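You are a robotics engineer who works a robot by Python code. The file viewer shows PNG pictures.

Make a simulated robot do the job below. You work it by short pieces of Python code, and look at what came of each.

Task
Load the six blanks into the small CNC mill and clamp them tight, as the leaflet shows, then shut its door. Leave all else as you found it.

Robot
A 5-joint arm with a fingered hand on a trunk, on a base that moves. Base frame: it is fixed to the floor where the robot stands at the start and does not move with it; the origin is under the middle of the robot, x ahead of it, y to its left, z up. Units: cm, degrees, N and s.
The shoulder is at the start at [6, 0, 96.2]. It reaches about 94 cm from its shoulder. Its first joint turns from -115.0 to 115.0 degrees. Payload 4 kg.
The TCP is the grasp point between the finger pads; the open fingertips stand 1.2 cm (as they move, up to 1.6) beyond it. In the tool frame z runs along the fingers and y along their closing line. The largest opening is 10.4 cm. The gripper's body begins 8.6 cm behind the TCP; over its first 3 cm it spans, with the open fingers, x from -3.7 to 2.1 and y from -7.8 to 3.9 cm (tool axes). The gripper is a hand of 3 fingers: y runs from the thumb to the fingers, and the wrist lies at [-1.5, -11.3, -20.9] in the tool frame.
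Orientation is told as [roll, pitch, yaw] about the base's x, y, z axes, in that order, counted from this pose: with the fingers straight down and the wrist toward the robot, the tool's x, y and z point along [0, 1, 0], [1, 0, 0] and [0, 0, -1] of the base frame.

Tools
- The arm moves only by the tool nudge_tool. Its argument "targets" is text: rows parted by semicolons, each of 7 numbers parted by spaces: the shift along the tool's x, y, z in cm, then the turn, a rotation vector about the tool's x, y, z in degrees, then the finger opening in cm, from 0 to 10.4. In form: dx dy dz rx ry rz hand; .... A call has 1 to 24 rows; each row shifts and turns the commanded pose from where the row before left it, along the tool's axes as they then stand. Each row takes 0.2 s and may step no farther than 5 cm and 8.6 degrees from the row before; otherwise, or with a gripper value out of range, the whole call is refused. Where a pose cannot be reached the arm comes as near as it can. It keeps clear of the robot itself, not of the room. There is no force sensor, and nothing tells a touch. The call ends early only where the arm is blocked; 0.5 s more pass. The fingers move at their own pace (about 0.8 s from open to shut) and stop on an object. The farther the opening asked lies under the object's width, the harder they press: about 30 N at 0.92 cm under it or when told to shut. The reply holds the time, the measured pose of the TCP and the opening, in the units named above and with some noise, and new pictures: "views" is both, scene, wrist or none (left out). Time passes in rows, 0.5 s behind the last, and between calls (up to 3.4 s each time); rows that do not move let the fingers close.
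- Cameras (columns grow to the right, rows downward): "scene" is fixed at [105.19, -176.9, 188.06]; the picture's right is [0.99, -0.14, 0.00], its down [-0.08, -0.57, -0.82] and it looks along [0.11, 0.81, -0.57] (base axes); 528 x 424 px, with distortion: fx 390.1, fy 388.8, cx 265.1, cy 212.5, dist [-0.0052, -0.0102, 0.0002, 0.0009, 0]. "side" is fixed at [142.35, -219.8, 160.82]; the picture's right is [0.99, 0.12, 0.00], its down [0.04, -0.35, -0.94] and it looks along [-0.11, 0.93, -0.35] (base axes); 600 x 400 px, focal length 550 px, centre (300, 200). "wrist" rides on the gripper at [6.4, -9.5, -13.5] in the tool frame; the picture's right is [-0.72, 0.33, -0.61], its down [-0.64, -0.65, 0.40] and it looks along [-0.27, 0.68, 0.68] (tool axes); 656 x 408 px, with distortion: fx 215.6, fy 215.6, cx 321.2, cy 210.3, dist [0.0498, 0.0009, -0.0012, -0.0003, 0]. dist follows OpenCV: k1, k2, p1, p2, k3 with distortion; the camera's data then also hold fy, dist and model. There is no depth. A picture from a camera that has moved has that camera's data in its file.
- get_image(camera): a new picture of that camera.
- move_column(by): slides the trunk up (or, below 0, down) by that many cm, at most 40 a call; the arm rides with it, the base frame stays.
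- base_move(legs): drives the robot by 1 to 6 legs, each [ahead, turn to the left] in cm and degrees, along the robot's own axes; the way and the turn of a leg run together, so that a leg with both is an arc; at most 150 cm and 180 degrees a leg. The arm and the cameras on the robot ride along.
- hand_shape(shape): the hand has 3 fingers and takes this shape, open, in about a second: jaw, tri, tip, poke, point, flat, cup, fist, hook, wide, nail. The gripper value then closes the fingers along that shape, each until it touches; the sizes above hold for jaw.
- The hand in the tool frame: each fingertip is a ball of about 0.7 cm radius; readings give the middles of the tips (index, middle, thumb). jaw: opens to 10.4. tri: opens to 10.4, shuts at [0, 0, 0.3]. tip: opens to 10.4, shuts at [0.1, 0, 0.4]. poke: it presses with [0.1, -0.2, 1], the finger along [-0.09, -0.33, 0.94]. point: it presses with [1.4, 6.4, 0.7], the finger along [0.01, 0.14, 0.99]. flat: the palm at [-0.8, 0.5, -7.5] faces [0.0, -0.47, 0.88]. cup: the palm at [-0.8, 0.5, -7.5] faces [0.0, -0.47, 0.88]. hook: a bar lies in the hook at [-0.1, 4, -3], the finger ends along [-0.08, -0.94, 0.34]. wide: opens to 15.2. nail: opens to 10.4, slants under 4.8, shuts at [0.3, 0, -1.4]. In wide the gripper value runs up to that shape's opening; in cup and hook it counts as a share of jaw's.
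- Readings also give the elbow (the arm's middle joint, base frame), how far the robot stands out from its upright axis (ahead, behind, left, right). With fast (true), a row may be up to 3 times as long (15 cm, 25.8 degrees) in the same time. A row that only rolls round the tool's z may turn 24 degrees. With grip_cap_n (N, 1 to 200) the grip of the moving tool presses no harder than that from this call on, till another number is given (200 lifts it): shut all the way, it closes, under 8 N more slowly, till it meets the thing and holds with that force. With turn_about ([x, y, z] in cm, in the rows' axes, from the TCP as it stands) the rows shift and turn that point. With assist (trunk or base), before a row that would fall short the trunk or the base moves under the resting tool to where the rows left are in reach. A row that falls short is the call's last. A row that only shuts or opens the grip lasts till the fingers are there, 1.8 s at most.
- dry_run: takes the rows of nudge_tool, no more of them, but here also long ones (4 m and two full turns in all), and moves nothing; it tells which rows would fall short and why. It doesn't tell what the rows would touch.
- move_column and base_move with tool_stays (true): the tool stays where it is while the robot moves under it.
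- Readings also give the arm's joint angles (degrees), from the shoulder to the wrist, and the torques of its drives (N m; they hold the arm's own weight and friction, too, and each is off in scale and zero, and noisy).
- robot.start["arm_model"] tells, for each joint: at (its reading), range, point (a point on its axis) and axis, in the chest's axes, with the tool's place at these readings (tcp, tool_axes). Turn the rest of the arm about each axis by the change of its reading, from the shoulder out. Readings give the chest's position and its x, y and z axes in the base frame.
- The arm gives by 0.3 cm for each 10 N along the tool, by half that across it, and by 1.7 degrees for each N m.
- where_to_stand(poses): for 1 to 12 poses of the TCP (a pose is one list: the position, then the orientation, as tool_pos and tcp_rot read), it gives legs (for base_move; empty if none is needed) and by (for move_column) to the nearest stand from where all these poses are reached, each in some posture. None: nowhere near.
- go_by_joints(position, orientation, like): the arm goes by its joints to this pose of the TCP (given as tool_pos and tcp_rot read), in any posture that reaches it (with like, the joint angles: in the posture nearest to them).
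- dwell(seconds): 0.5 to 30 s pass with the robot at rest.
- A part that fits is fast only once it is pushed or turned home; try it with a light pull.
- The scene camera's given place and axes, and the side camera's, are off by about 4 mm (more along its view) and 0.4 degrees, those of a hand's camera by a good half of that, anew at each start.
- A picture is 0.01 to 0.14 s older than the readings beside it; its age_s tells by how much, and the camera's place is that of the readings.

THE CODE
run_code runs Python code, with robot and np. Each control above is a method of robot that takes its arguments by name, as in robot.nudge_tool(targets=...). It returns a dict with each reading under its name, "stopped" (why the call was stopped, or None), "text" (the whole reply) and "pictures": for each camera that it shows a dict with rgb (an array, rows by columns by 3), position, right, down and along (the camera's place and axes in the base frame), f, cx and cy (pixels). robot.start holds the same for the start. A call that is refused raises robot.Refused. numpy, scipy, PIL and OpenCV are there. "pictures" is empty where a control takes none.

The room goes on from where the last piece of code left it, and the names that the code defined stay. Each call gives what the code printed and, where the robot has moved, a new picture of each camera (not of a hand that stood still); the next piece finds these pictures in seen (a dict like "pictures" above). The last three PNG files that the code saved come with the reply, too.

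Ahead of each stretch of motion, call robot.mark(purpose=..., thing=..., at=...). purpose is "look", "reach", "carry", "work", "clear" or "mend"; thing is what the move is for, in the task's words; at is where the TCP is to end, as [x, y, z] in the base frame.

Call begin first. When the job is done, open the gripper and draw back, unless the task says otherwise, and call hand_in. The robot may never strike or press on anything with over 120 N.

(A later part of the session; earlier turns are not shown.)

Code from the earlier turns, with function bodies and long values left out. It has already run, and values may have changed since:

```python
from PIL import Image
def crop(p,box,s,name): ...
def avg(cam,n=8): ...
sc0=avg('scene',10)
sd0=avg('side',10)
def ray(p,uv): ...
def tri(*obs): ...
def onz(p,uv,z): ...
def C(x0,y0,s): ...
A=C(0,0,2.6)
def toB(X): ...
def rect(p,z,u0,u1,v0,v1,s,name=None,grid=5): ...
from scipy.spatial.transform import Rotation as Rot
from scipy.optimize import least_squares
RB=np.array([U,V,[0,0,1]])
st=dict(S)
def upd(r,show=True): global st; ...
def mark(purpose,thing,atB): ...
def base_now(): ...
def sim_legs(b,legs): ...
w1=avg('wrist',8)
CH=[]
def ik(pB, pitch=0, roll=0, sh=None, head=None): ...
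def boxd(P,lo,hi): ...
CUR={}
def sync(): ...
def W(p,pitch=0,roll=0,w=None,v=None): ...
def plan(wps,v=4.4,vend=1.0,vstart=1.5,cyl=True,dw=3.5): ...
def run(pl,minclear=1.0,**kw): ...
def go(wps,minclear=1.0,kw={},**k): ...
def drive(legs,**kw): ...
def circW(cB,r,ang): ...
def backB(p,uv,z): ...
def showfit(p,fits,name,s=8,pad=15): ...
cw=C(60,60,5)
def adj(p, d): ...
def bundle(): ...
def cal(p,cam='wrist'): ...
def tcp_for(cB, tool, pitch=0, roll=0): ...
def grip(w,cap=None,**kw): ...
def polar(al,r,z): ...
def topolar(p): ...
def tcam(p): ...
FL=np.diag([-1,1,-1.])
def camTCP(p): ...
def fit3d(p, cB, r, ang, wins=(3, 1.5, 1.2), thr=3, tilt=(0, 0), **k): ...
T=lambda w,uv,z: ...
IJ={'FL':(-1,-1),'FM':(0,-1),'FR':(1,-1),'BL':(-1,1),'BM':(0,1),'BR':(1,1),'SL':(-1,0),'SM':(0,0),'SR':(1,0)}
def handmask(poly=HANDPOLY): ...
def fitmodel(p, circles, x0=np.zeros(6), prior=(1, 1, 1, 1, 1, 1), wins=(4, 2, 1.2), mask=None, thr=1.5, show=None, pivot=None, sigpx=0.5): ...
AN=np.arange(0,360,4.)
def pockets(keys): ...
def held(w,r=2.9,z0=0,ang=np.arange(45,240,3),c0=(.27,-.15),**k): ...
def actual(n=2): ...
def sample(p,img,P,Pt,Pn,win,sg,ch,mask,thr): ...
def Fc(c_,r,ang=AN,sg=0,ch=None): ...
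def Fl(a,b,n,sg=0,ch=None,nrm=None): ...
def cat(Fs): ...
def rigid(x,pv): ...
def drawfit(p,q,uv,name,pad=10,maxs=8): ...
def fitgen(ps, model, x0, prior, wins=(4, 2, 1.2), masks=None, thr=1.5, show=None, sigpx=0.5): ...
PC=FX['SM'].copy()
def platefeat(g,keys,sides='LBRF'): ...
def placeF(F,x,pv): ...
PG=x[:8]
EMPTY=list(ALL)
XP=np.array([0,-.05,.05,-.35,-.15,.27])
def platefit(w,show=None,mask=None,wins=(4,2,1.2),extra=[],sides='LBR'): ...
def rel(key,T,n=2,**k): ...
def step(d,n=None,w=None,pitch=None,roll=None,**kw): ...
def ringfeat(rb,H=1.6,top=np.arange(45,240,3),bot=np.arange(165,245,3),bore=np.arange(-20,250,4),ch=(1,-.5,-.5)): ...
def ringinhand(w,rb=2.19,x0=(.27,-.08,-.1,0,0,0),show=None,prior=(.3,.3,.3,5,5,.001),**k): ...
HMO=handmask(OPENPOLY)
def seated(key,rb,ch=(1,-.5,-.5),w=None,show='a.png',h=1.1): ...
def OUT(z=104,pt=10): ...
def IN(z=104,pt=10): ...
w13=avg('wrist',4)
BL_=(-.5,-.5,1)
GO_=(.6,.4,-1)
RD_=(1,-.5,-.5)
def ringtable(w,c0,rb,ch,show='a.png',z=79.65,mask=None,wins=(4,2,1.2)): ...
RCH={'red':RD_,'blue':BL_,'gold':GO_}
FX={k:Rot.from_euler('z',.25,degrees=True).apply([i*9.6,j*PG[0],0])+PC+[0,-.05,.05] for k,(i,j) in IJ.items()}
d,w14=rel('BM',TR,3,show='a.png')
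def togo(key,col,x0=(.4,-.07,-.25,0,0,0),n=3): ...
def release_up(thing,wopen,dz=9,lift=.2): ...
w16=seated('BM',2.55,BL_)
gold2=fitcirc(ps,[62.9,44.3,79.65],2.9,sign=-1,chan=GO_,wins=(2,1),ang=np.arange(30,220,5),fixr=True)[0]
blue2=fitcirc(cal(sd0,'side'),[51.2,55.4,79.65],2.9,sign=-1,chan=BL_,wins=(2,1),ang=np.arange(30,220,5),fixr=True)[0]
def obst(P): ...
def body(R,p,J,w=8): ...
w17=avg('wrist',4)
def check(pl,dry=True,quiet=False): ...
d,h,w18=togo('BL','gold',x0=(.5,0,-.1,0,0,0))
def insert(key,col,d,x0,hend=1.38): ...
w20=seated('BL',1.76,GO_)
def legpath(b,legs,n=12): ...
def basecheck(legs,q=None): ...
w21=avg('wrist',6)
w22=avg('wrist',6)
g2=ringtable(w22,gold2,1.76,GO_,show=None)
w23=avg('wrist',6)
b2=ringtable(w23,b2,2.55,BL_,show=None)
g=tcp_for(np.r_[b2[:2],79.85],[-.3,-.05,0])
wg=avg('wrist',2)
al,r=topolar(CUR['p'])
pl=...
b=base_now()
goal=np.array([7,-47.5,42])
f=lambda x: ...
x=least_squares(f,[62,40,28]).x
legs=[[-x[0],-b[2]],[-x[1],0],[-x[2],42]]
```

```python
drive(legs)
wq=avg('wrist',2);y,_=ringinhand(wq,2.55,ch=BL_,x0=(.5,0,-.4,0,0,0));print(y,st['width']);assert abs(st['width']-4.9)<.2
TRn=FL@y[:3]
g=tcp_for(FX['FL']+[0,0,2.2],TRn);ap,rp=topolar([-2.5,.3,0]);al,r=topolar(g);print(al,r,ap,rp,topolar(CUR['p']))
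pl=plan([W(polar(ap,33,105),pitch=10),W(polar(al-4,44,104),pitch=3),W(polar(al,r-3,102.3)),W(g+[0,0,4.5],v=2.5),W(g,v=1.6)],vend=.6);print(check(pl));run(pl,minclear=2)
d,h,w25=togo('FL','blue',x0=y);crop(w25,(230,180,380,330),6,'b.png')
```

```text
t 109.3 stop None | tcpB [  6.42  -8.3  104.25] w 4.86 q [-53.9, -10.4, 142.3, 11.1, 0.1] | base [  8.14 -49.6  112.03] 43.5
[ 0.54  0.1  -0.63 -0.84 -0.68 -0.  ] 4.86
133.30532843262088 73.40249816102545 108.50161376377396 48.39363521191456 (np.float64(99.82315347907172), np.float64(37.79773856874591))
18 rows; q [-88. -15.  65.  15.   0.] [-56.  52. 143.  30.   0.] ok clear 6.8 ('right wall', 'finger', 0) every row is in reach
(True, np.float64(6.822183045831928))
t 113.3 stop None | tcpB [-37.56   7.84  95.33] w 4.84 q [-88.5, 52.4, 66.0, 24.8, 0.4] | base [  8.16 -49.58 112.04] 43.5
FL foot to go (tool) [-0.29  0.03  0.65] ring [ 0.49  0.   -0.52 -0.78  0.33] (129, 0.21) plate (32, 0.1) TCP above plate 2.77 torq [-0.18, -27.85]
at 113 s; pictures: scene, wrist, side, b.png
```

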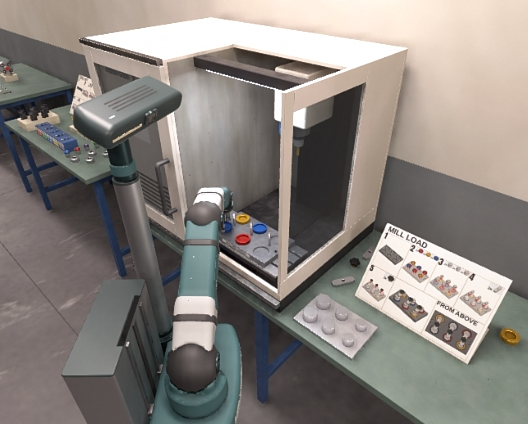

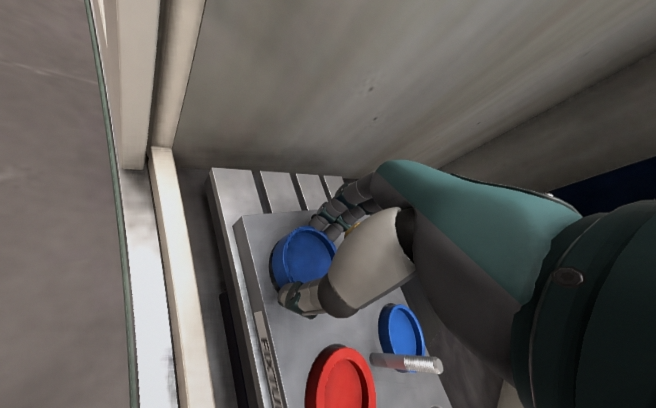

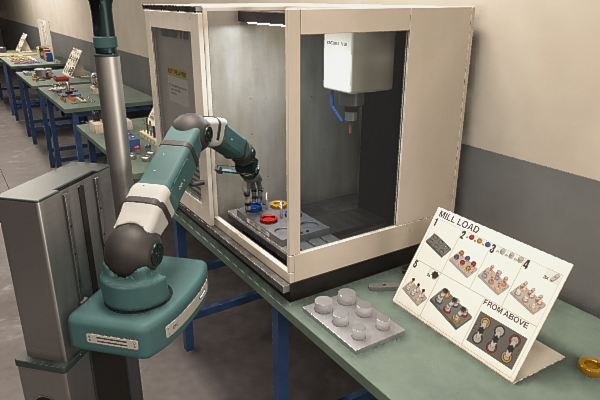

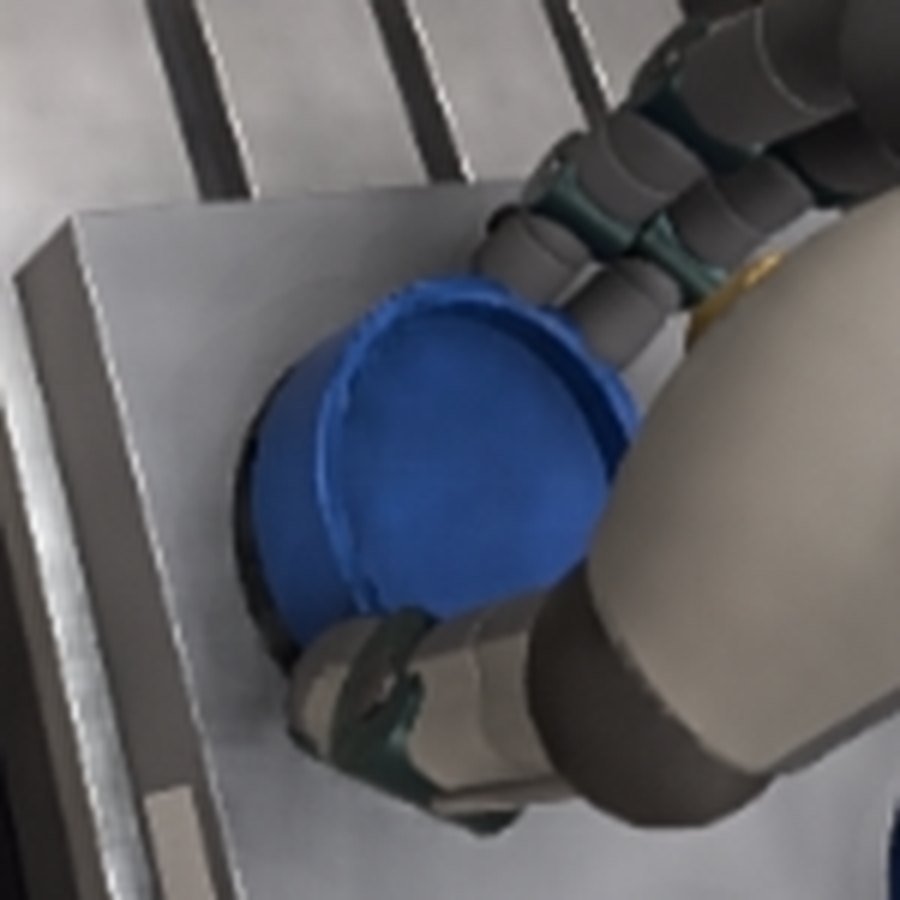

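```python
PLACED={'FM':'red','BM':'blue','BL':'gold'};HR=1.15
def lp(k,h=0): return np.array([IJ[k][0]*9.6,IJ[k][1]*PG[0],h])
def ringF(): return [Fc(lp(k,HR),2.9,AN,-1,RCH[c]) for k,c in PLACED.items()]
HM3=handmask(np.array([[274,335],[274,292],[274,280],[270.5,256],[280,228],[312,212],[316,195],[345,176],[385,154],[440,163],[656,190],[656,408],[505,408],[420,285],[345,326],[310,345],[275,345]],np.int32))
def platefit(w,show=None,mask=None,wins=(4,2,1.2),extra=None,sides='LBRF'):
    F=cat([platefeat(PG,EMPTY,sides)]+(ringF() if extra is None else extra))
    x,e=fitgen([cal(w)],lambda x,i:placeF(F,x,PC),XP,[.5,.5,.4,.25,.25,.25],wins=wins,show=show,masks=[HM3 if mask is None else mask])
    R=Rot.from_rotvec(x[3:],degrees=True);return {k:R.apply(lp(k))+PC+x[:3] for k in IJ},x,e
XP=np.array([.03,-.05,.05,-.5,-.15,.25])
for w in (w14,w16,w18,w20):
    a=platefit(w,mask=HMO if w is w16 or w is w20 else None,extra=[],sides='LBR');b_=platefit(w,mask=HMO if w is w16 or w is w20 else None);print(a[1:],b_[1:])
P,x,e=platefit(w25,show='a.png');print(x,e)
d,h,w25=togo('FL','blue',x0=y)
```

```text
(array([ 0.07, -0.07,  0.06, -0.7 , -0.13,  0.19]), (246, 0.19)) (array([ 0.06, -0.11,  0.06, -0.35, -0.27, -0.  ]), (323, 0.28))
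(array([ 0.09, -0.13,  0.27, -1.02, -0.21,  0.22]), (257, 0.19)) (array([ 0.08, -0.2 ,  0.32, -0.63, -0.53, -0.09]), (417, 0.29))
(array([ 0.19, -0.11,  0.11, -0.86, -0.19,  0.28]), (178, 0.17)) (array([ 0.21, -0.16,  0.19, -0.31, -0.46, -0.03]), (221, 0.15))
(array([ 0.06,  0.07, -0.04, -0.93, -0.15,  0.22]), (188, 0.17)) (array([ 0.06,  0.06,  0.07, -0.48, -0.43,  0.19]), (283, 0.19))
[ 0.01 -0.03  0.18 -0.01 -0.12  0.06] (175, 0.22)
FL foot to go (tool) [-0.27  0.02  0.63] ring [ 0.49 -0.   -0.51 -0.8   0.22] (130, 0.2) plate (175, 0.21) TCP above plate 2.74 torq [-0.18, -27.85]
at 113 s; pictures: a.png
```

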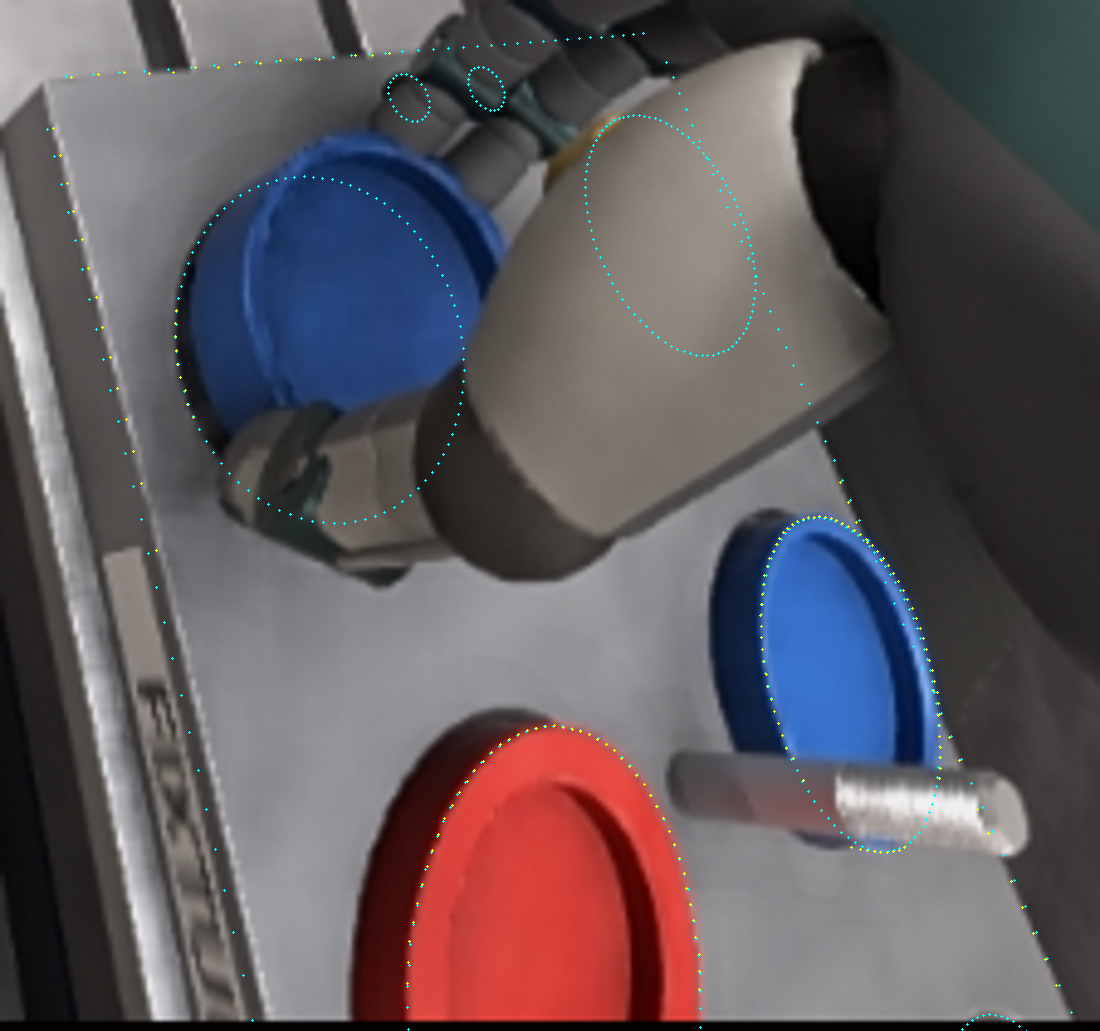

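```python
def platefeat(g,keys,sides='LBRF'):
    pv,hu,hv,su,sv,sh,sr,pr=g;F=[Fc([IJ[k][0]*9.6,IJ[k][1]*pv,0],pr,AN,1) for k in keys]
    cs={'F':([-hu,-8.8,0],[hu,-8.8,0]),'R':([hu,-hv,0],[hu,hv,0]),'B':([hu,hv,0],[-hu,hv,0]),'L':([-hu,hv,0],[-hu,-hv,0])}
    F+=[Fl(*cs[s],60 if s in 'FB' else 36,-1 if s in 'FB' else 0) for s in sides]
    F+=[Fc([a*su,b*sv,sh],sr,np.arange(0,360,15.),1) for a in(-1,1) for b in(-1,1)]
    return cat(F)
d,h,w25=togo('FL','blue',x0=y)
w26=insert('FL','blue',d,(.49,0,-.5,0,0,0),hend=1.5)
```

```text
FL foot to go (tool) [-0.26 -0.01  0.61] ring [ 0.5   0.02 -0.54 -0.66  0.34] (128, 0.2) plate (189, 0.2) TCP above plate 2.75 torq [-0.18, -27.85]
t 114.1 stop None | tcpB [-37.4    8.01  94.96] w 4.84 q [-88.3, 52.6, 66.1, 24.4, 0.1] | base [  8.16 -49.58 112.03] 43.5
FL foot to go (tool) [ 0.08 -0.05  0.33] ring [ 0.53  0.04 -0.54 -0.94  0.54] (129, 0.21) plate (196, 0.21) TCP above plate 2.47 torq [0.02, -27.33]
t 114.9 stop None | tcpB [-37.42   7.97  94.  ] w 4.84 q [-88.3, 53.3, 66.5, 23.3, 0.2] | base [  8.16 -49.58 112.04] 43.5
FL foot to go (tool) [ 0.19 -0.38 -0.93] ring [ 0.65  0.35 -0.94  0.19  0.04] (130, 0.28) plate (171, 0.18) TCP above plate 1.61 torq [0.72, -27.76]
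at 115 s; pictures: scene, wrist, side, b.png
```

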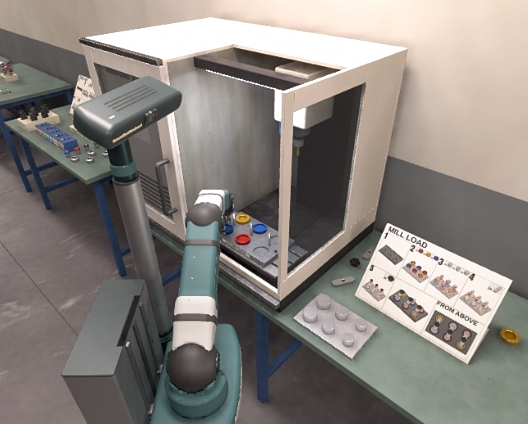

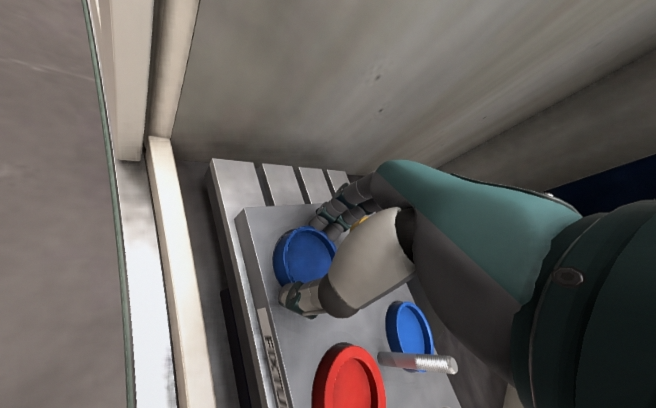

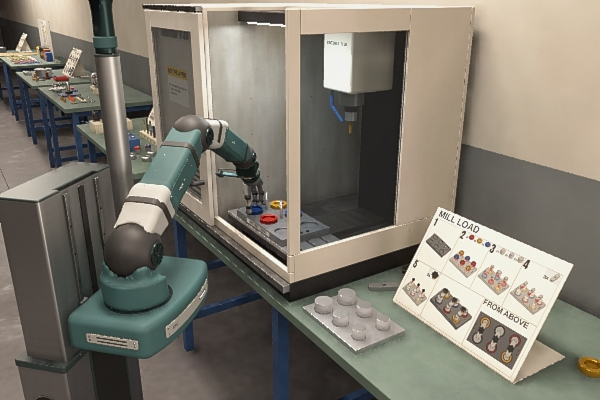

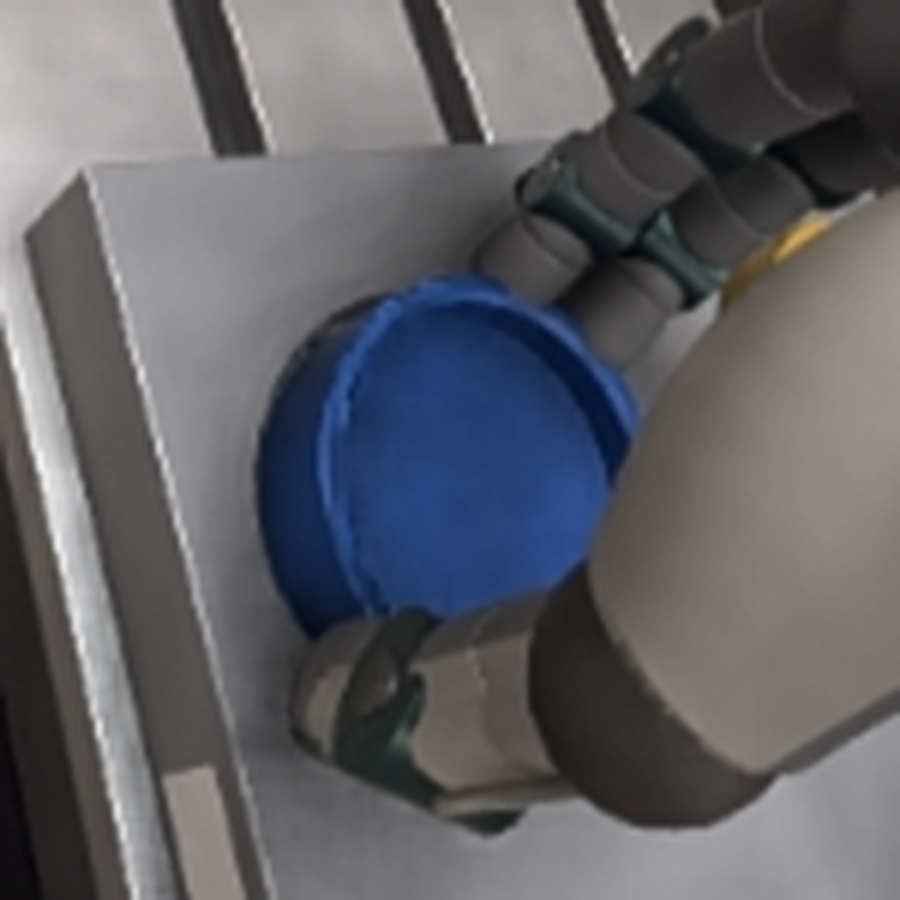

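```python
release_up('blue ring',6.6)
EMPTY.remove('FL')
w27=seated('FL',2.55,BL_);PLACED['FL']='blue'
p=cal(w22);print('floor/wall',[toB(onz(p,A_,0)) for A_ in ((259.5,300),(262.5,350),(263,400))])
for w,uvs in ((w22,[(407,0),(490,181)]),(w17,[(558,0),(584,210)]),(w13,[(550,0),(595,205)])):
    for uv in uvs:
        o,dd=ray(cal(w),uv);o=toB(o);dd=RB@dd;print([ (o+dd*(v-o[1])/dd[1])[2].round(1) for v in (67,69,71,73)],end=' ')
    print()
crop(w21,(40,0,260,280),4,'b.png');crop(sd0,(275,240,305,300),14,'c.png')
```

```text
t 117.1 stop None | tcpB [-37.41   8.08 102.78] w 6.73 q [-88.3, 47.1, 62.7, 33.3, 0.2] | base [  8.16 -49.58 112.03] 43.5
FL plate [ 0.13 -0.03  0.18 -0.39 -0.24 -0.  ] (253, 0.21) ring top off centre [ 0.05 -0.02  1.14] tilt [0.15 0.9 ] (128, 0.2)
floor/wall [array([82.9 , 70.76,  0.  ]), array([106.43,  71.17,   0.  ]), array([125.96,  70.45,   0.  ])]
[np.float64(115.7), np.float64(115.4), np.float64(115.0), np.float64(114.7)] [np.float64(115.7), np.float64(115.4), np.float64(115.1), np.float64(114.7)] 
[np.float64(113.7), np.float64(114.3), np.float64(115.0), np.float64(115.6)] [np.float64(111.1), np.float64(111.6), np.float64(112.1), np.float64(112.6)] 
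[np.float64(114.8), np.float64(115.3), np.float64(115.9), np.float64(116.4)] [np.float64(114.9), np.float64(115.5), np.float64(116.0), np.float64(116.6)]
at 117 s; pictures: scene, wrist, side, a.png, b.png, c.png
```

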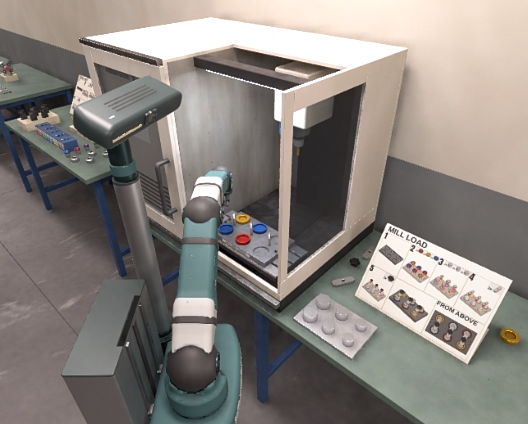

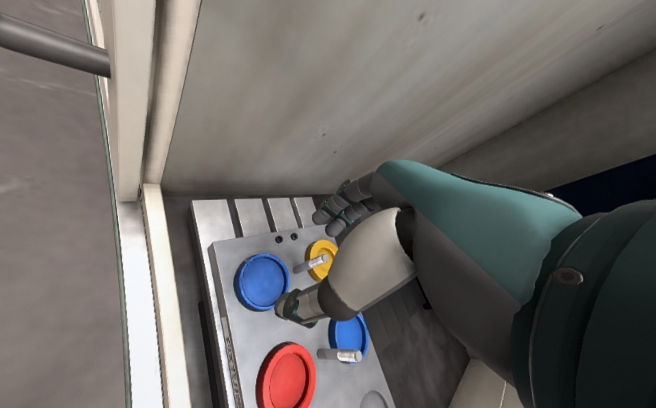

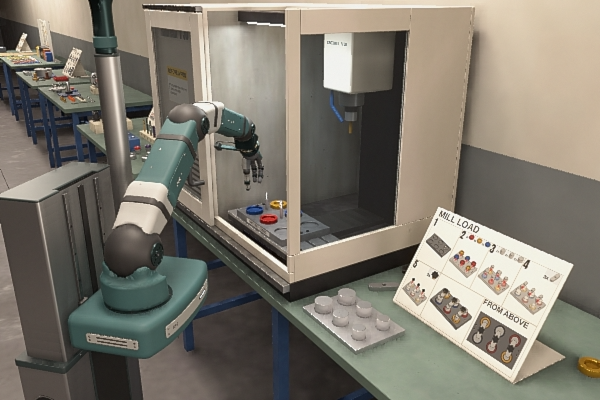

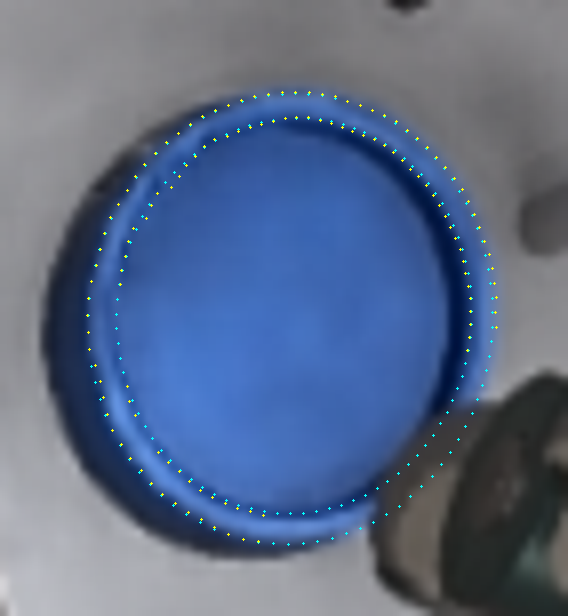

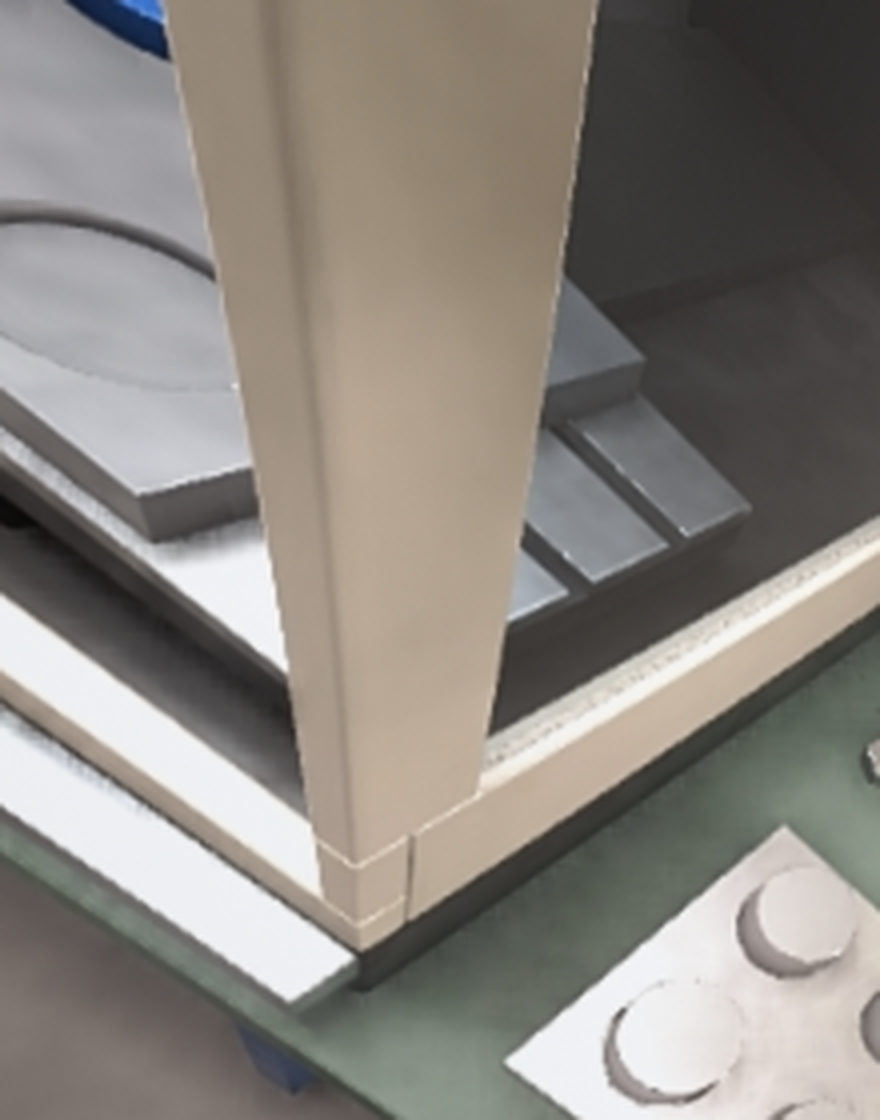

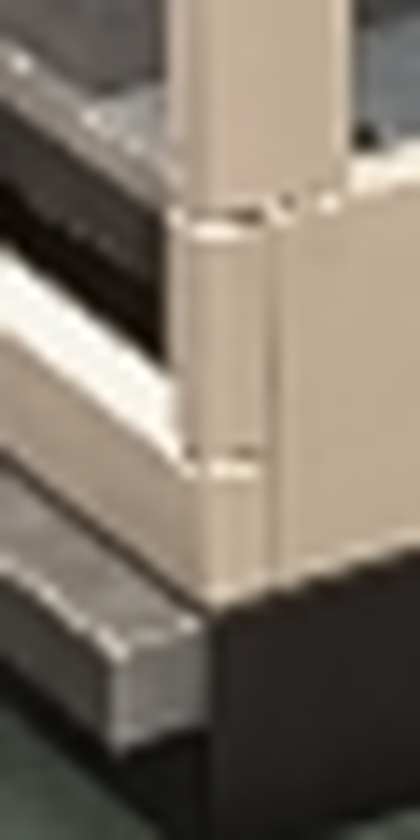

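```python
def onplane(p,uv,ax,val):
    o,dd=ray(p,uv);o=toB(o);dd=RB@dd;return o+dd*(val-o[ax])/dd[ax]
cq=C(40,0,4);p=cal(w21)
print('post corner',tri((p,cq(358,948)),(cal(sd0,'side'),C(275,240,14)(215,608)),(cal(sc0,'scene'),C(180,170,6)(604,783))))
Xc=toB(tri((p,cq(358,948)),(cal(sd0,'side'),C(275,240,14)(215,608)),(cal(sc0,'scene'),C(180,170,6)(604,783)))[0]);print(Xc)
print('post left',onplane(p,cq(166,0),1,Xc[1]),onplane(p,cq(322,895),1,Xc[1]),'corner up',onplane(p,cq(265,0),1,Xc[1]),'post back',onplane(p,cq(597,0),0,Xc[0]))
print('leafTL',toB(tri((p,(383.5,131.5)),(cal(w1),cw(501,184)),(cal(sc0,'scene'),A(1006,580)),(cal(sd0,'side'),A(1140,538)))[0]))
print('leafTR',toB(tri((cal(w22),(321,112.5)),(cal(w1),cw(1142,436)),(cal(sc0,'scene'),A(1333,729)),(cal(sd0,'side'),A(1491,688)))[0]))
Image.fromarray(np.hstack([rect(p,79.1,-3,27,20,68,20,grid=5),rect(cal(w1),79.1,-3,27,20,68,20,grid=5)])).save('a.png')
red2=ringtable(w23,[17,52.8],2.19,RD_,show=None);print(ringtable(w21,[17,52.8],2.19,RD_,show=None))
sd9=avg('side',4);crop(sd9,(205,140,290,215),12,'b.png')
```

```text
post corner (array([122.59, -83.24,  84.7 ]), np.float64(0.18460267966758215))
[-1.14  0.08 84.7 ]
post left [ -2.31   0.08 114.61] [-2.33  0.08 87.55] corner up [ -1.2    0.08 115.66] post back [ -1.14   3.63 115.93]
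leafTL [ 14.39  40.15 104.74]
leafTR [ 56.35  39.7  104.35]
ring [16.58 52.95 79.5 ] (155, 0.29)
ring [16.73 53.03 79.65] (44, 0.15)
[16.73 53.03 79.65]
at 117 s; pictures: a.png, b.png
```

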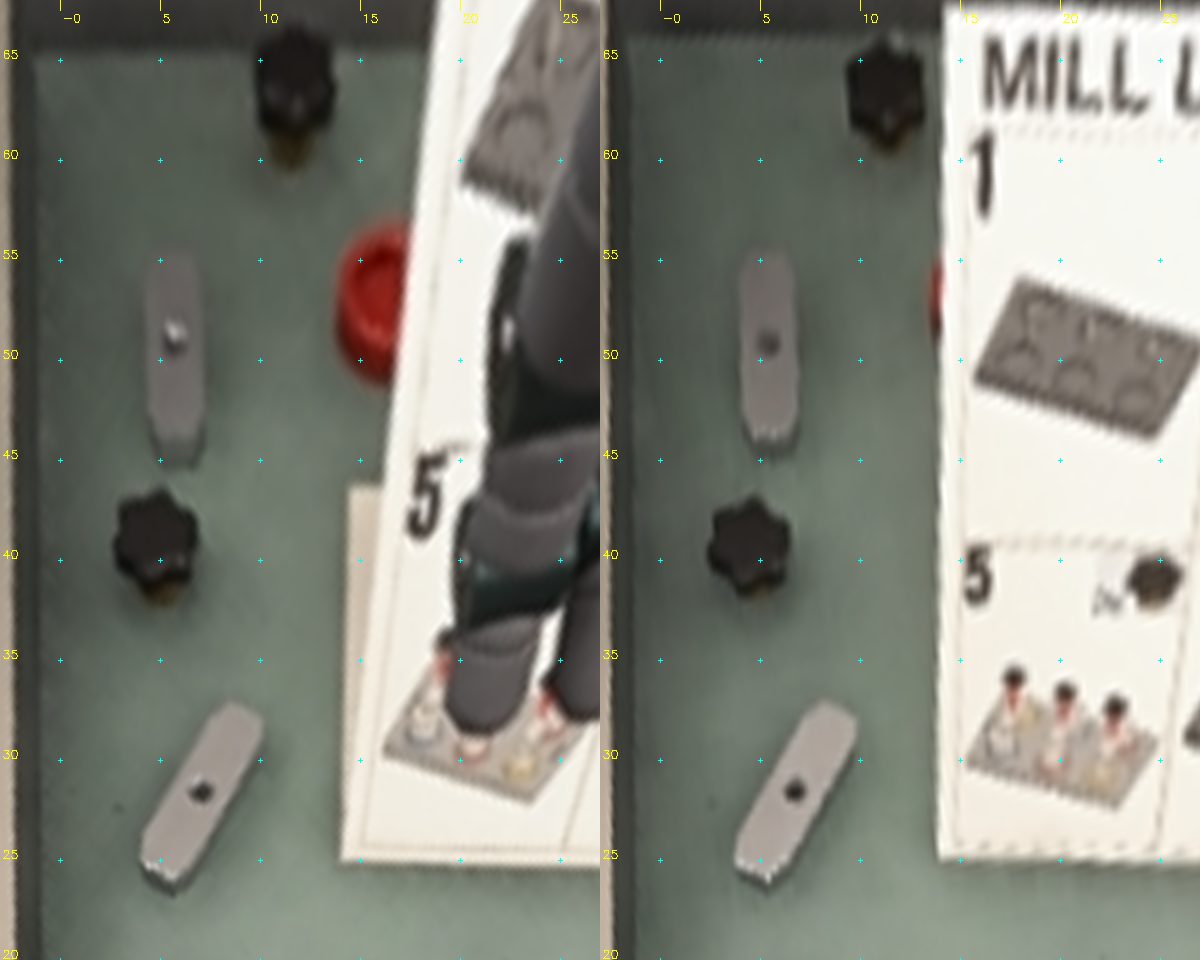

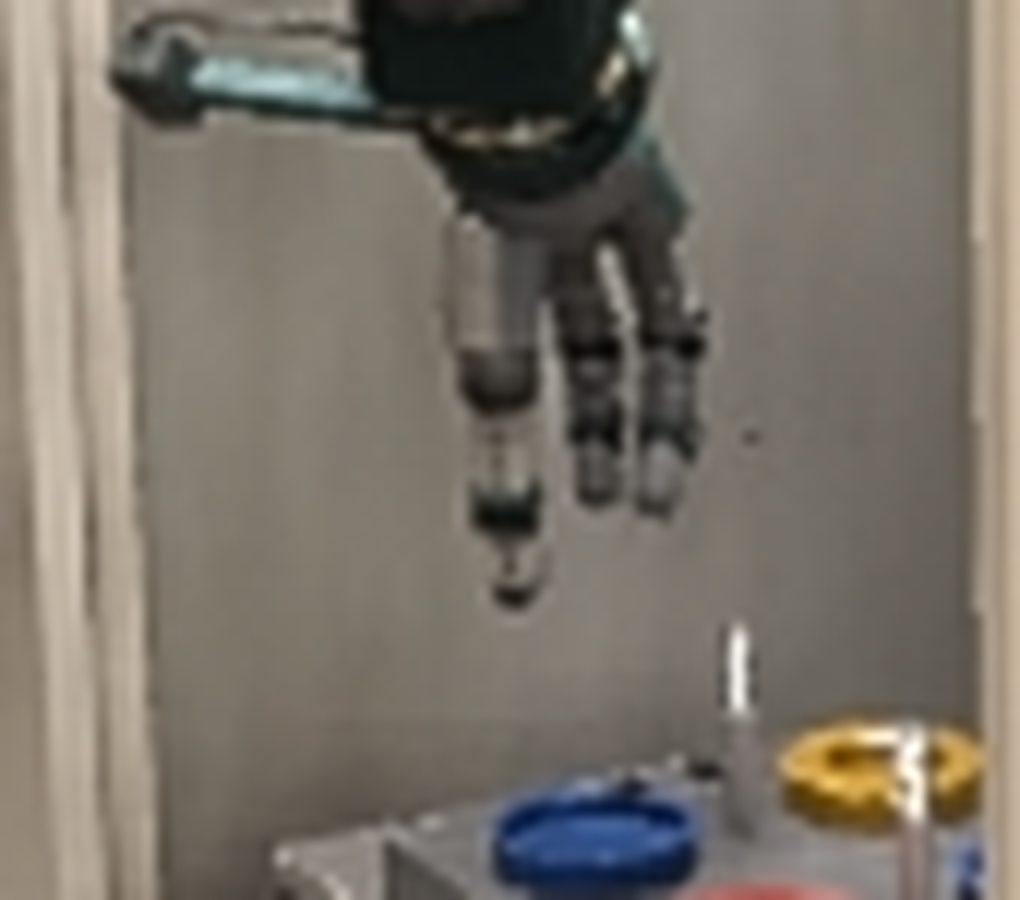

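```python
def obst(P):
    o={}
    o['right wall']=boxd(P,[-2.5,0,78],[-1.1,65,158]);o['left wall']=boxd(P,[-107,-2.6,78],[-52,65,158]);o['handle']=boxd(P,[-56.5,-8.4,99],[-53.8,0,123])
    o['head']=boxd(P,[-36,34,116],[-19,65,158]);o['light']=boxd(P,[-53,12,150],[-1.5,18,158]);o['sill']=boxd(P,[-53,-3,78],[-1.2,2.5,87.6]);o['wall']=69.6-P[:,1]
    e1=np.array([42.0,-.6,0]);e1/=np.linalg.norm(e1);e2=np.array([.25,14.9,26.4]);e2-=e1*(e1@e2);e2/=np.linalg.norm(e2);Q=(P-[14.0,25.4,78.2])@np.array([e1,e2,np.cross(e1,e2)]).T
    o['leaflet']=boxd(Q,[0,0,-.4],[42.2,30.4,.2]);return o
def body(R,p,J,w=8):
    S_=[];seg=lambda a,b,ra,rb,n,nm:[S_.append((a+(b-a)*t,ra+(rb-ra)*t,nm)) for t in np.linspace(0,1,n)]
    seg(J[0],J[1],5.5,5.5,8,'upper');seg(J[1],J[2],5,4.2,20,'fore');T=lambda x:p+R@np.array(x,float)
    seg(J[2],T([-1.5,-5.5,-13.1]),4,3.4,4,'wrist');seg(T([-.5,-4,-11]),T([-.4,3,-7.8]),2.6,2,4,'palm');S_.append((T([6.7,-10.2,-14.2]),1.9,'cam'));seg(T([6.7,-10.2,-14.2]),T([0,-6.5,-14]),1.3,1.5,4,'cam')
    seg(T([.4,-3,-8]),T([0,-w/2-.7,.3]),1.6,.9,5,'thumb')
    for x in(.6,-1.3): seg(T([x,w/2+.7,.3]),T([x,w/4+3.8,-4]),.9,1,3,'finger')
    return S_
def solve_legs(goal,sgn=1,L1=22,L3=22,h_mid=None):
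    b=base_now()
    mk=lambda x:[[sgn*L1,x[0]],[sgn*x[1],0],[sgn*L3,goal[2]-b[2]-x[0]]]
    d=np.array(goal[:2])-b[:2];h=np.degrees(np.arctan2(*(sgn*d)[::-1]))
    x=least_squares(lambda x:sim_legs(b,mk(x))[:2]-goal[:2],[(h-b[2]+180)%360-180,np.linalg.norm(d)-L1-L3]).x;return mk(x)
mark('reach','gold ring',g2+[0,0,6])
pl=plan([W(polar(130,50,104),w=7.8),W(polar(121,39,105),pitch=3),W(polar(108,37,106))],vend=1.5);print(check(pl));run(pl,minclear=2)
legs=solve_legs([93.5,-31,45],1,20,24);print(legs);c=basecheck(legs);assert min(c)>2.5
drive(legs)
g=tcp_for(np.r_[g2[:2],85],[-.3,-.05,0]);al,r=topolar(g);print(al,r)
pl=plan([W(polar(al-1.5,60,98)),W(polar(al-.7,r-2,90)),W(g,v=3)]);print(check(pl))
```

```text
12 rows; q [-88. -14.  71.  13.   0.] [-62.  43. 142.  30.   0.] ok clear 4.0 ('right wall', 'finger', 10) every row is in reach
(True, np.float64(4.007414156861435))
t 120.1 stop None | tcpB [  1.4  -10.44 105.94] w 7.99 q [-62.0, -14.1, 142.4, 14.6, -0.2] | base [  8.16 -49.58 112.03] 43.5
[[20, np.float64(-41.442005423883245)], [np.float64(45.84017517166347), 0], [24, np.float64(42.942005423883245)]]
end [ 93.5 -31.   45. ] legs clear 6.7 arm clear (np.float64(3.8588751136758024), 'right wall', 'finger')
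t 126.9 stop None | tcpB [ 86.5    7.32 105.78] w 7.99 q [-62.0, -14.1, 142.4, 14.7, -0.2] | base [ 93.9  -31.56 111.99] 45.1
116.9489373250166 80.37421041670376
14 rows; q [-71. -10.  26.   9.  -0.] [-63.  82. 140.  35.   0.] ok clear 4.0 ('leaflet', 'cam', 13) every row is in reach
(True, np.float64(3.96313351048795))
at 127 s; pictures: scene, wrist, side
```

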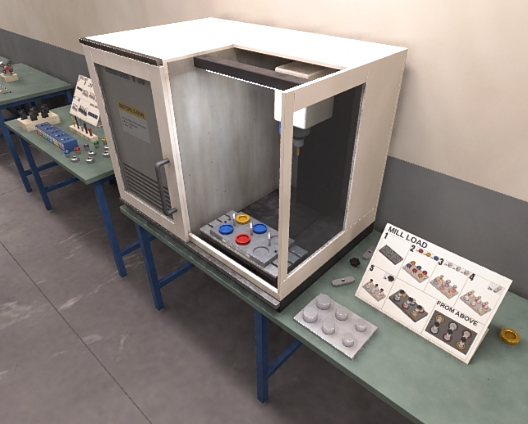

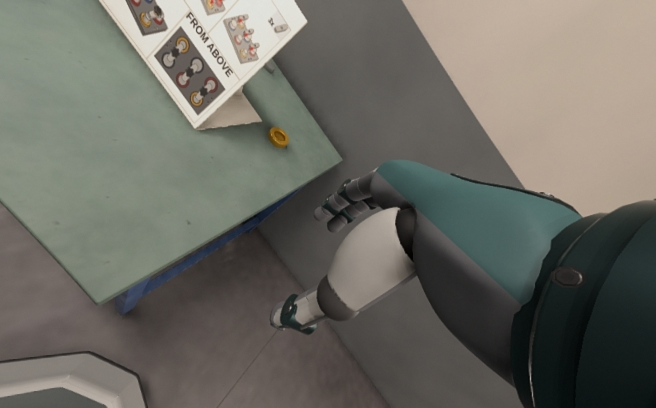

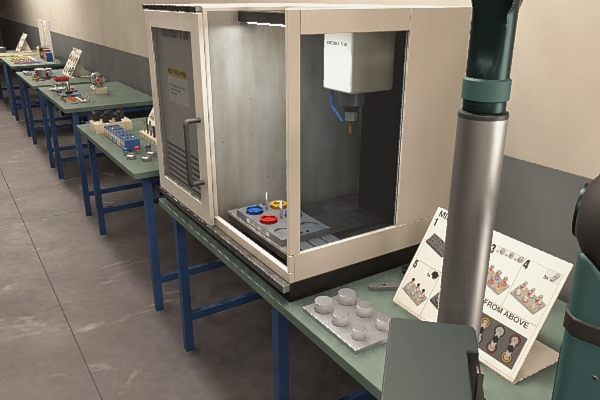

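```python
def column(by,**kw):
    r=upd(robot.move_column(by=by,**kw));CH.append((st['chest position'],st['robot x, y, heading'],st['chest axes']));sync()
    if r['stopped']: raise RuntimeError(r['text'][:300])
column(-8)
al,r=topolar(g);print(ik(g-[0,0,5.3])[1])
pl=plan([W(polar(al-1.5,60,94)),W(polar(al-.7,r-2,89)),W(g,v=3)]);print(check(pl));run(pl,minclear=2)
w28=avg('wrist',4);g2=ringtable(w28,g2,1.76,GO_)
w,R,pa=actual(1);print(pa-CUR['p'],toB(st['tool_pos'])-CUR['p'])
```

```text
t 128.4 stop None | tcpB [86.43  7.49 97.89] w 7.99 q [-62.0, -14.1, 142.4, 14.7, -0.2] | base [ 93.9  -31.56 104.03] 45.2
[-70.5   77.93  29.18  35.89   0.  ]
13 rows; q [-71. -10.  30.  12.  -0.] [-63.  73. 139.  40.   0.] ok clear 4.0 ('leaflet', 'cam', 12) every row is in reach
(True, np.float64(3.9601995229602145))
t 131.5 stop None | tcpB [62.4  44.1  85.27] w 7.99 q [-70.6, 72.4, 30.9, 39.8, 0.0] | base [ 93.9  -31.56 104.03] 45.2
ring [62.74 44.3  79.69] (135, 0.3)
[-0.07 -0.11  0.4 ] [-0.03 -0.12  0.27]
at 131 s; pictures: scene, wrist, side, a.png
```

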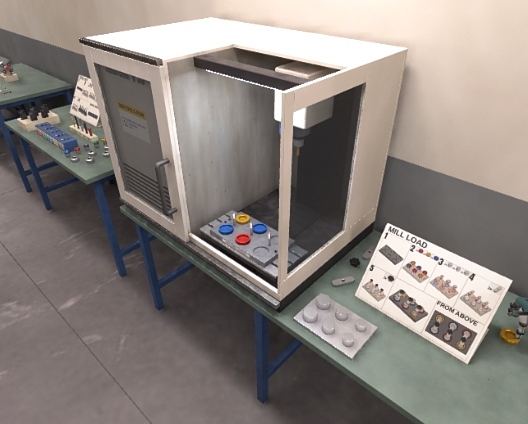

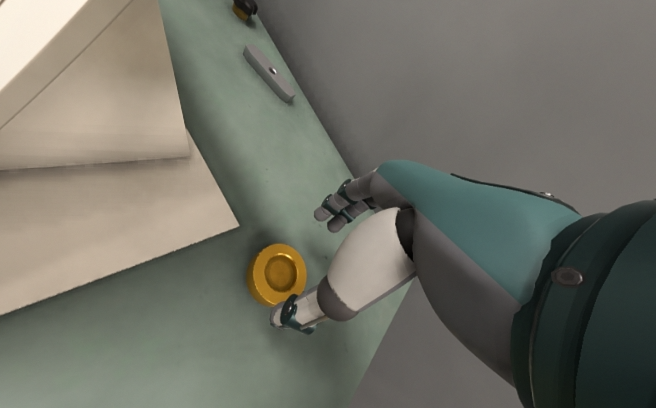

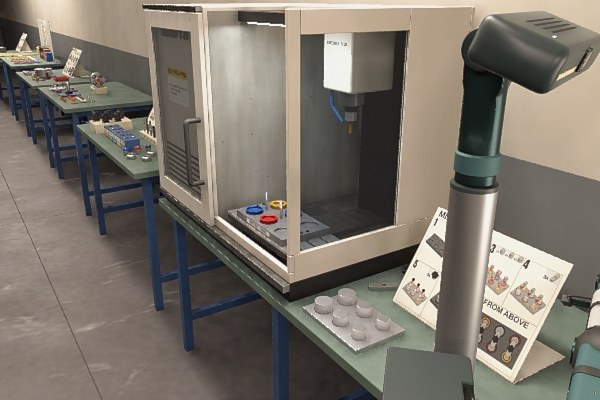

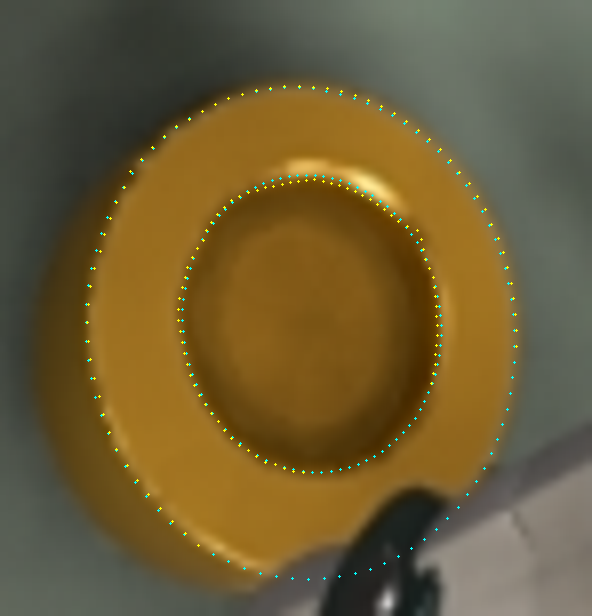

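```python
def offs(w=None):
    w=w or avg('wrist',1);return (camTCP(w)[1]+toB(st['tool_pos']))/2-CUR['p']
g=tcp_for(np.r_[g2[:2],79.72],[-.3,-.05,0])-offs(w28)*.8;mark('reach','gold ring',g)
go([W(g,v=2,w=7.4)],vend=.6)
grip(4.5,15);wg=avg('wrist',2);y,_=ringinhand(wg,1.76,ch=GO_,x0=(.35,-.05,-.2,0,0,0));print(y)
assert 4.7<st['width']<5.5
al,r=topolar(CUR['p']);mark('carry','gold ring',FX['FR']+[0,0,2.3])
pl=plan([W(CUR['p']+[0,0,2.5],v=1.6),W(polar(al-1,r-3,89),v=3.5),W(polar(al-2,62,98)),W(polar(105,36,104))],vstart=.6,vend=1.5);print(check(pl));run(pl,minclear=2)
legs=solve_legs([16.3,-48.3,45],-1,20,20);print(legs);c=basecheck(legs);assert min(c)>2.5
drive(legs)
y,_=ringinhand(avg('wrist',2),1.76,ch=GO_,x0=y);print(y)
g=tcp_for(FX['FR']+[0,0,2.2],FL@y[:3]);ap,rp=topolar([-1.8,0,0]);al,r=topolar(g);print(al,r,ap,rp,topolar(CUR['p']),'stud in tool',ik(g)[0].T@(FX['SR']-g))
pl=plan([W(polar(ap,35,104.5),pitch=3),W(polar(al+1,44,104)),W(polar(al+.3,r-3,102.3)),W(g+[0,0,4.5],v=2.5),W(g,v=1.6)],vend=.6);print(check(pl))
```

```text
t 132.6 stop None | tcpB [62.36 44.29 79.32] w 7.63 q [-70.5, 79.0, 27.5, 36.5, 0.0] | base [ 93.9  -31.56 104.03] 45.2
t 133.9 stop None | tcpB [62.35 44.3  79.36] w 4.95 q [-70.6, 79.0, 27.7, 36.3, 0.0] | base [ 93.9  -31.56 104.03] 45.2
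tips [[0.53, 3.15, 0.46], [-1.25, 3.17, 0.39], [-0.08, -3.54, 0.21]]
[ 0.44  0.03 -0.04  2.35  0.96 -0.  ]
16 rows; q [-70. -21.  29.  22.   0.] [-57.  77. 137.  38.   0.] LIMIT clear 2.9 ('leaflet', 'cam', 0) would fall short: row 16 (row 16: joint 2 at its end (1 is at the shoulder); short by 2.1 cm and 1.0 degrees; the last pose is in reach with the trunk moved by 5.0 cm; with assist the robot looks for 
(False, np.float64(2.89191445624093))
16 rows; q [-70. -21.  29.  22.   0.] [-57.  77. 137.  38.   0.] LIMIT clear 2.9 ('leaflet', 'cam', 0) would fall short: row 16 (row 16: joint 2 at its end (1 is at the shoulder); short by 2.1 cm and 1.0 degrees; the last pose is in reach with the trunk moved by 5.0 cm; with assist the robot looks for 
Traceback (most recent call last):
  File "code53", line 8, in <module>
    pl=plan([W(CUR['p']+[0,0,2.5],v=1.6),W(polar(al-1,r-3,89),v=3.5),W(polar(al-2,62,98)),W(polar(105,36,104))],vstart=.6,vend=1.5);print(check(pl));run(pl,minclear=2)
                                                                                                                                                     ~~~^^^^^^^^^^^^^^^
  File "code12", line 78, in run
    assert ok and cl>minclear,('not run',ok,cl)
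           ^^^^^^^^^^^^^^^^^^
AssertionError: ('not run', False, np.float64(2.89191445624093))
at 134 s; pictures: scene, wrist, side
```

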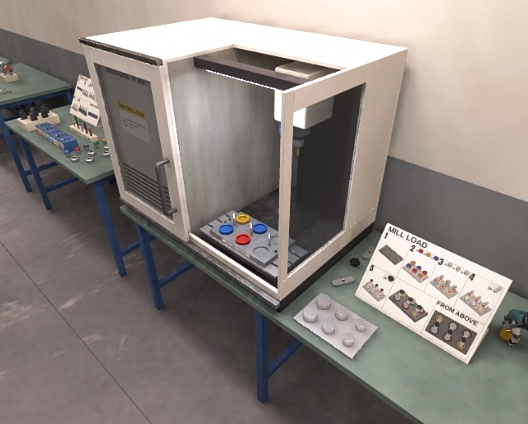

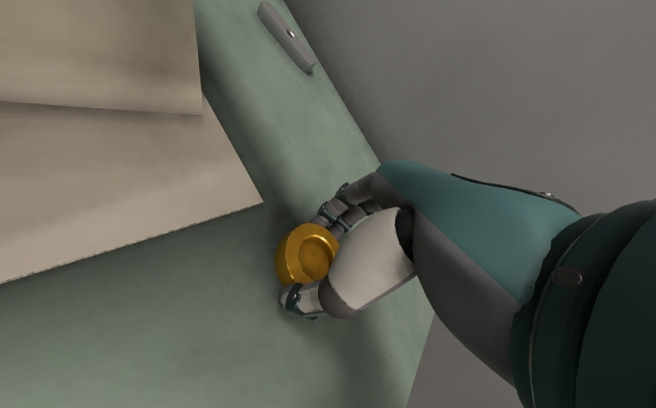

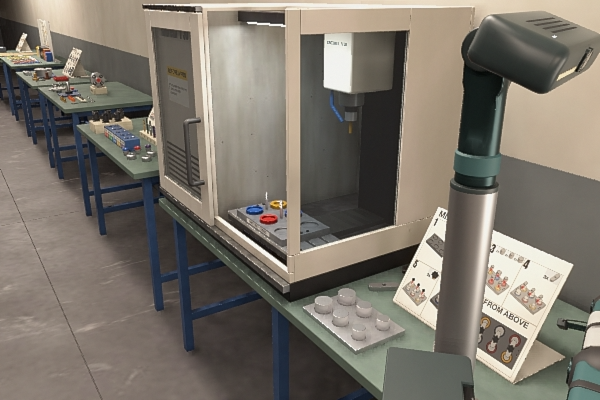

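```python
pl=plan([W(CUR['p']+[0,0,2.5],v=1.6),W(polar(al-1,r-3,89),v=3.5),W(polar(al-2,62,97)),W(polar(107,39.5,102))],vstart=.6,vend=1.5);print(check(pl));run(pl,minclear=2)
legs=solve_legs([16.3,-48.3,45],-1,20,20);print(legs);c=basecheck(legs);assert min(c)>2.5
drive(legs)
y,_=ringinhand(avg('wrist',2),1.76,ch=GO_,x0=y);print(y)
g=tcp_for(FX['FR']+[0,0,2.2],FL@y[:3]);ap,rp=topolar([-1.8,0,0]);al,r=topolar(g);print(al,r,ap,rp,topolar(CUR['p']),'stud in tool',ik(g)[0].T@(FX['SR']-g))
pl=plan([W(polar(ap+3,39,102.5)),W(polar(al+2,47,102.5)),W(polar(al+.5,r-3,102)),W(g+[0,0,4.5],v=2.5),W(g,v=1.6)],vend=.6);print(check(pl))
```

```text
15 rows; q [-70. -13.  29.  20.   0.] [-59.  77. 134.  38.   0.] ok clear 2.9 ('leaflet', 'cam', 0) every row is in reach
(True, np.float64(2.8920672844383177))
t 137.4 stop None | tcpB [ 87.12  10.44 102.08] w 4.92 q [-59.7, -13.3, 134.1, 22.0, 0.2] | base [ 93.9  -31.56 104.03] 45.2
[[-20, np.float64(-43.5114206017057)], [np.float64(-41.77474450299877), 0], [-20, np.float64(43.3114206017057)]]
end [ 16.3 -48.3  45. ] legs clear 7.3 arm clear (np.float64(7.449412742594305), 'right wall', 'finger')
t 144.2 stop None | tcpB [ 11.    -5.72 102.2 ] w 4.9 q [-59.7, -13.2, 133.8, 22.4, 0.1] | base [ 17.99 -47.82 104.  ] 44.6
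[ 0.5   0.02 -0.11  2.48  1.06 -0.  ]
128.0536005307767 65.82176477819127 118.75489033101769 49.95529607232578 (np.float64(106.49299374502993), np.float64(39.715182732510456)) stud in tool [-3.29  3.8   2.31]
15 rows; q [-84. -15.  84.  23.   0.] [-63.  34. 135.  30.   0.] ok clear 2.1 ('right wall', 'fore', 14) every row is in reach
(True, np.float64(2.0728608036071243))
at 144 s; pictures: scene, wrist, side
```

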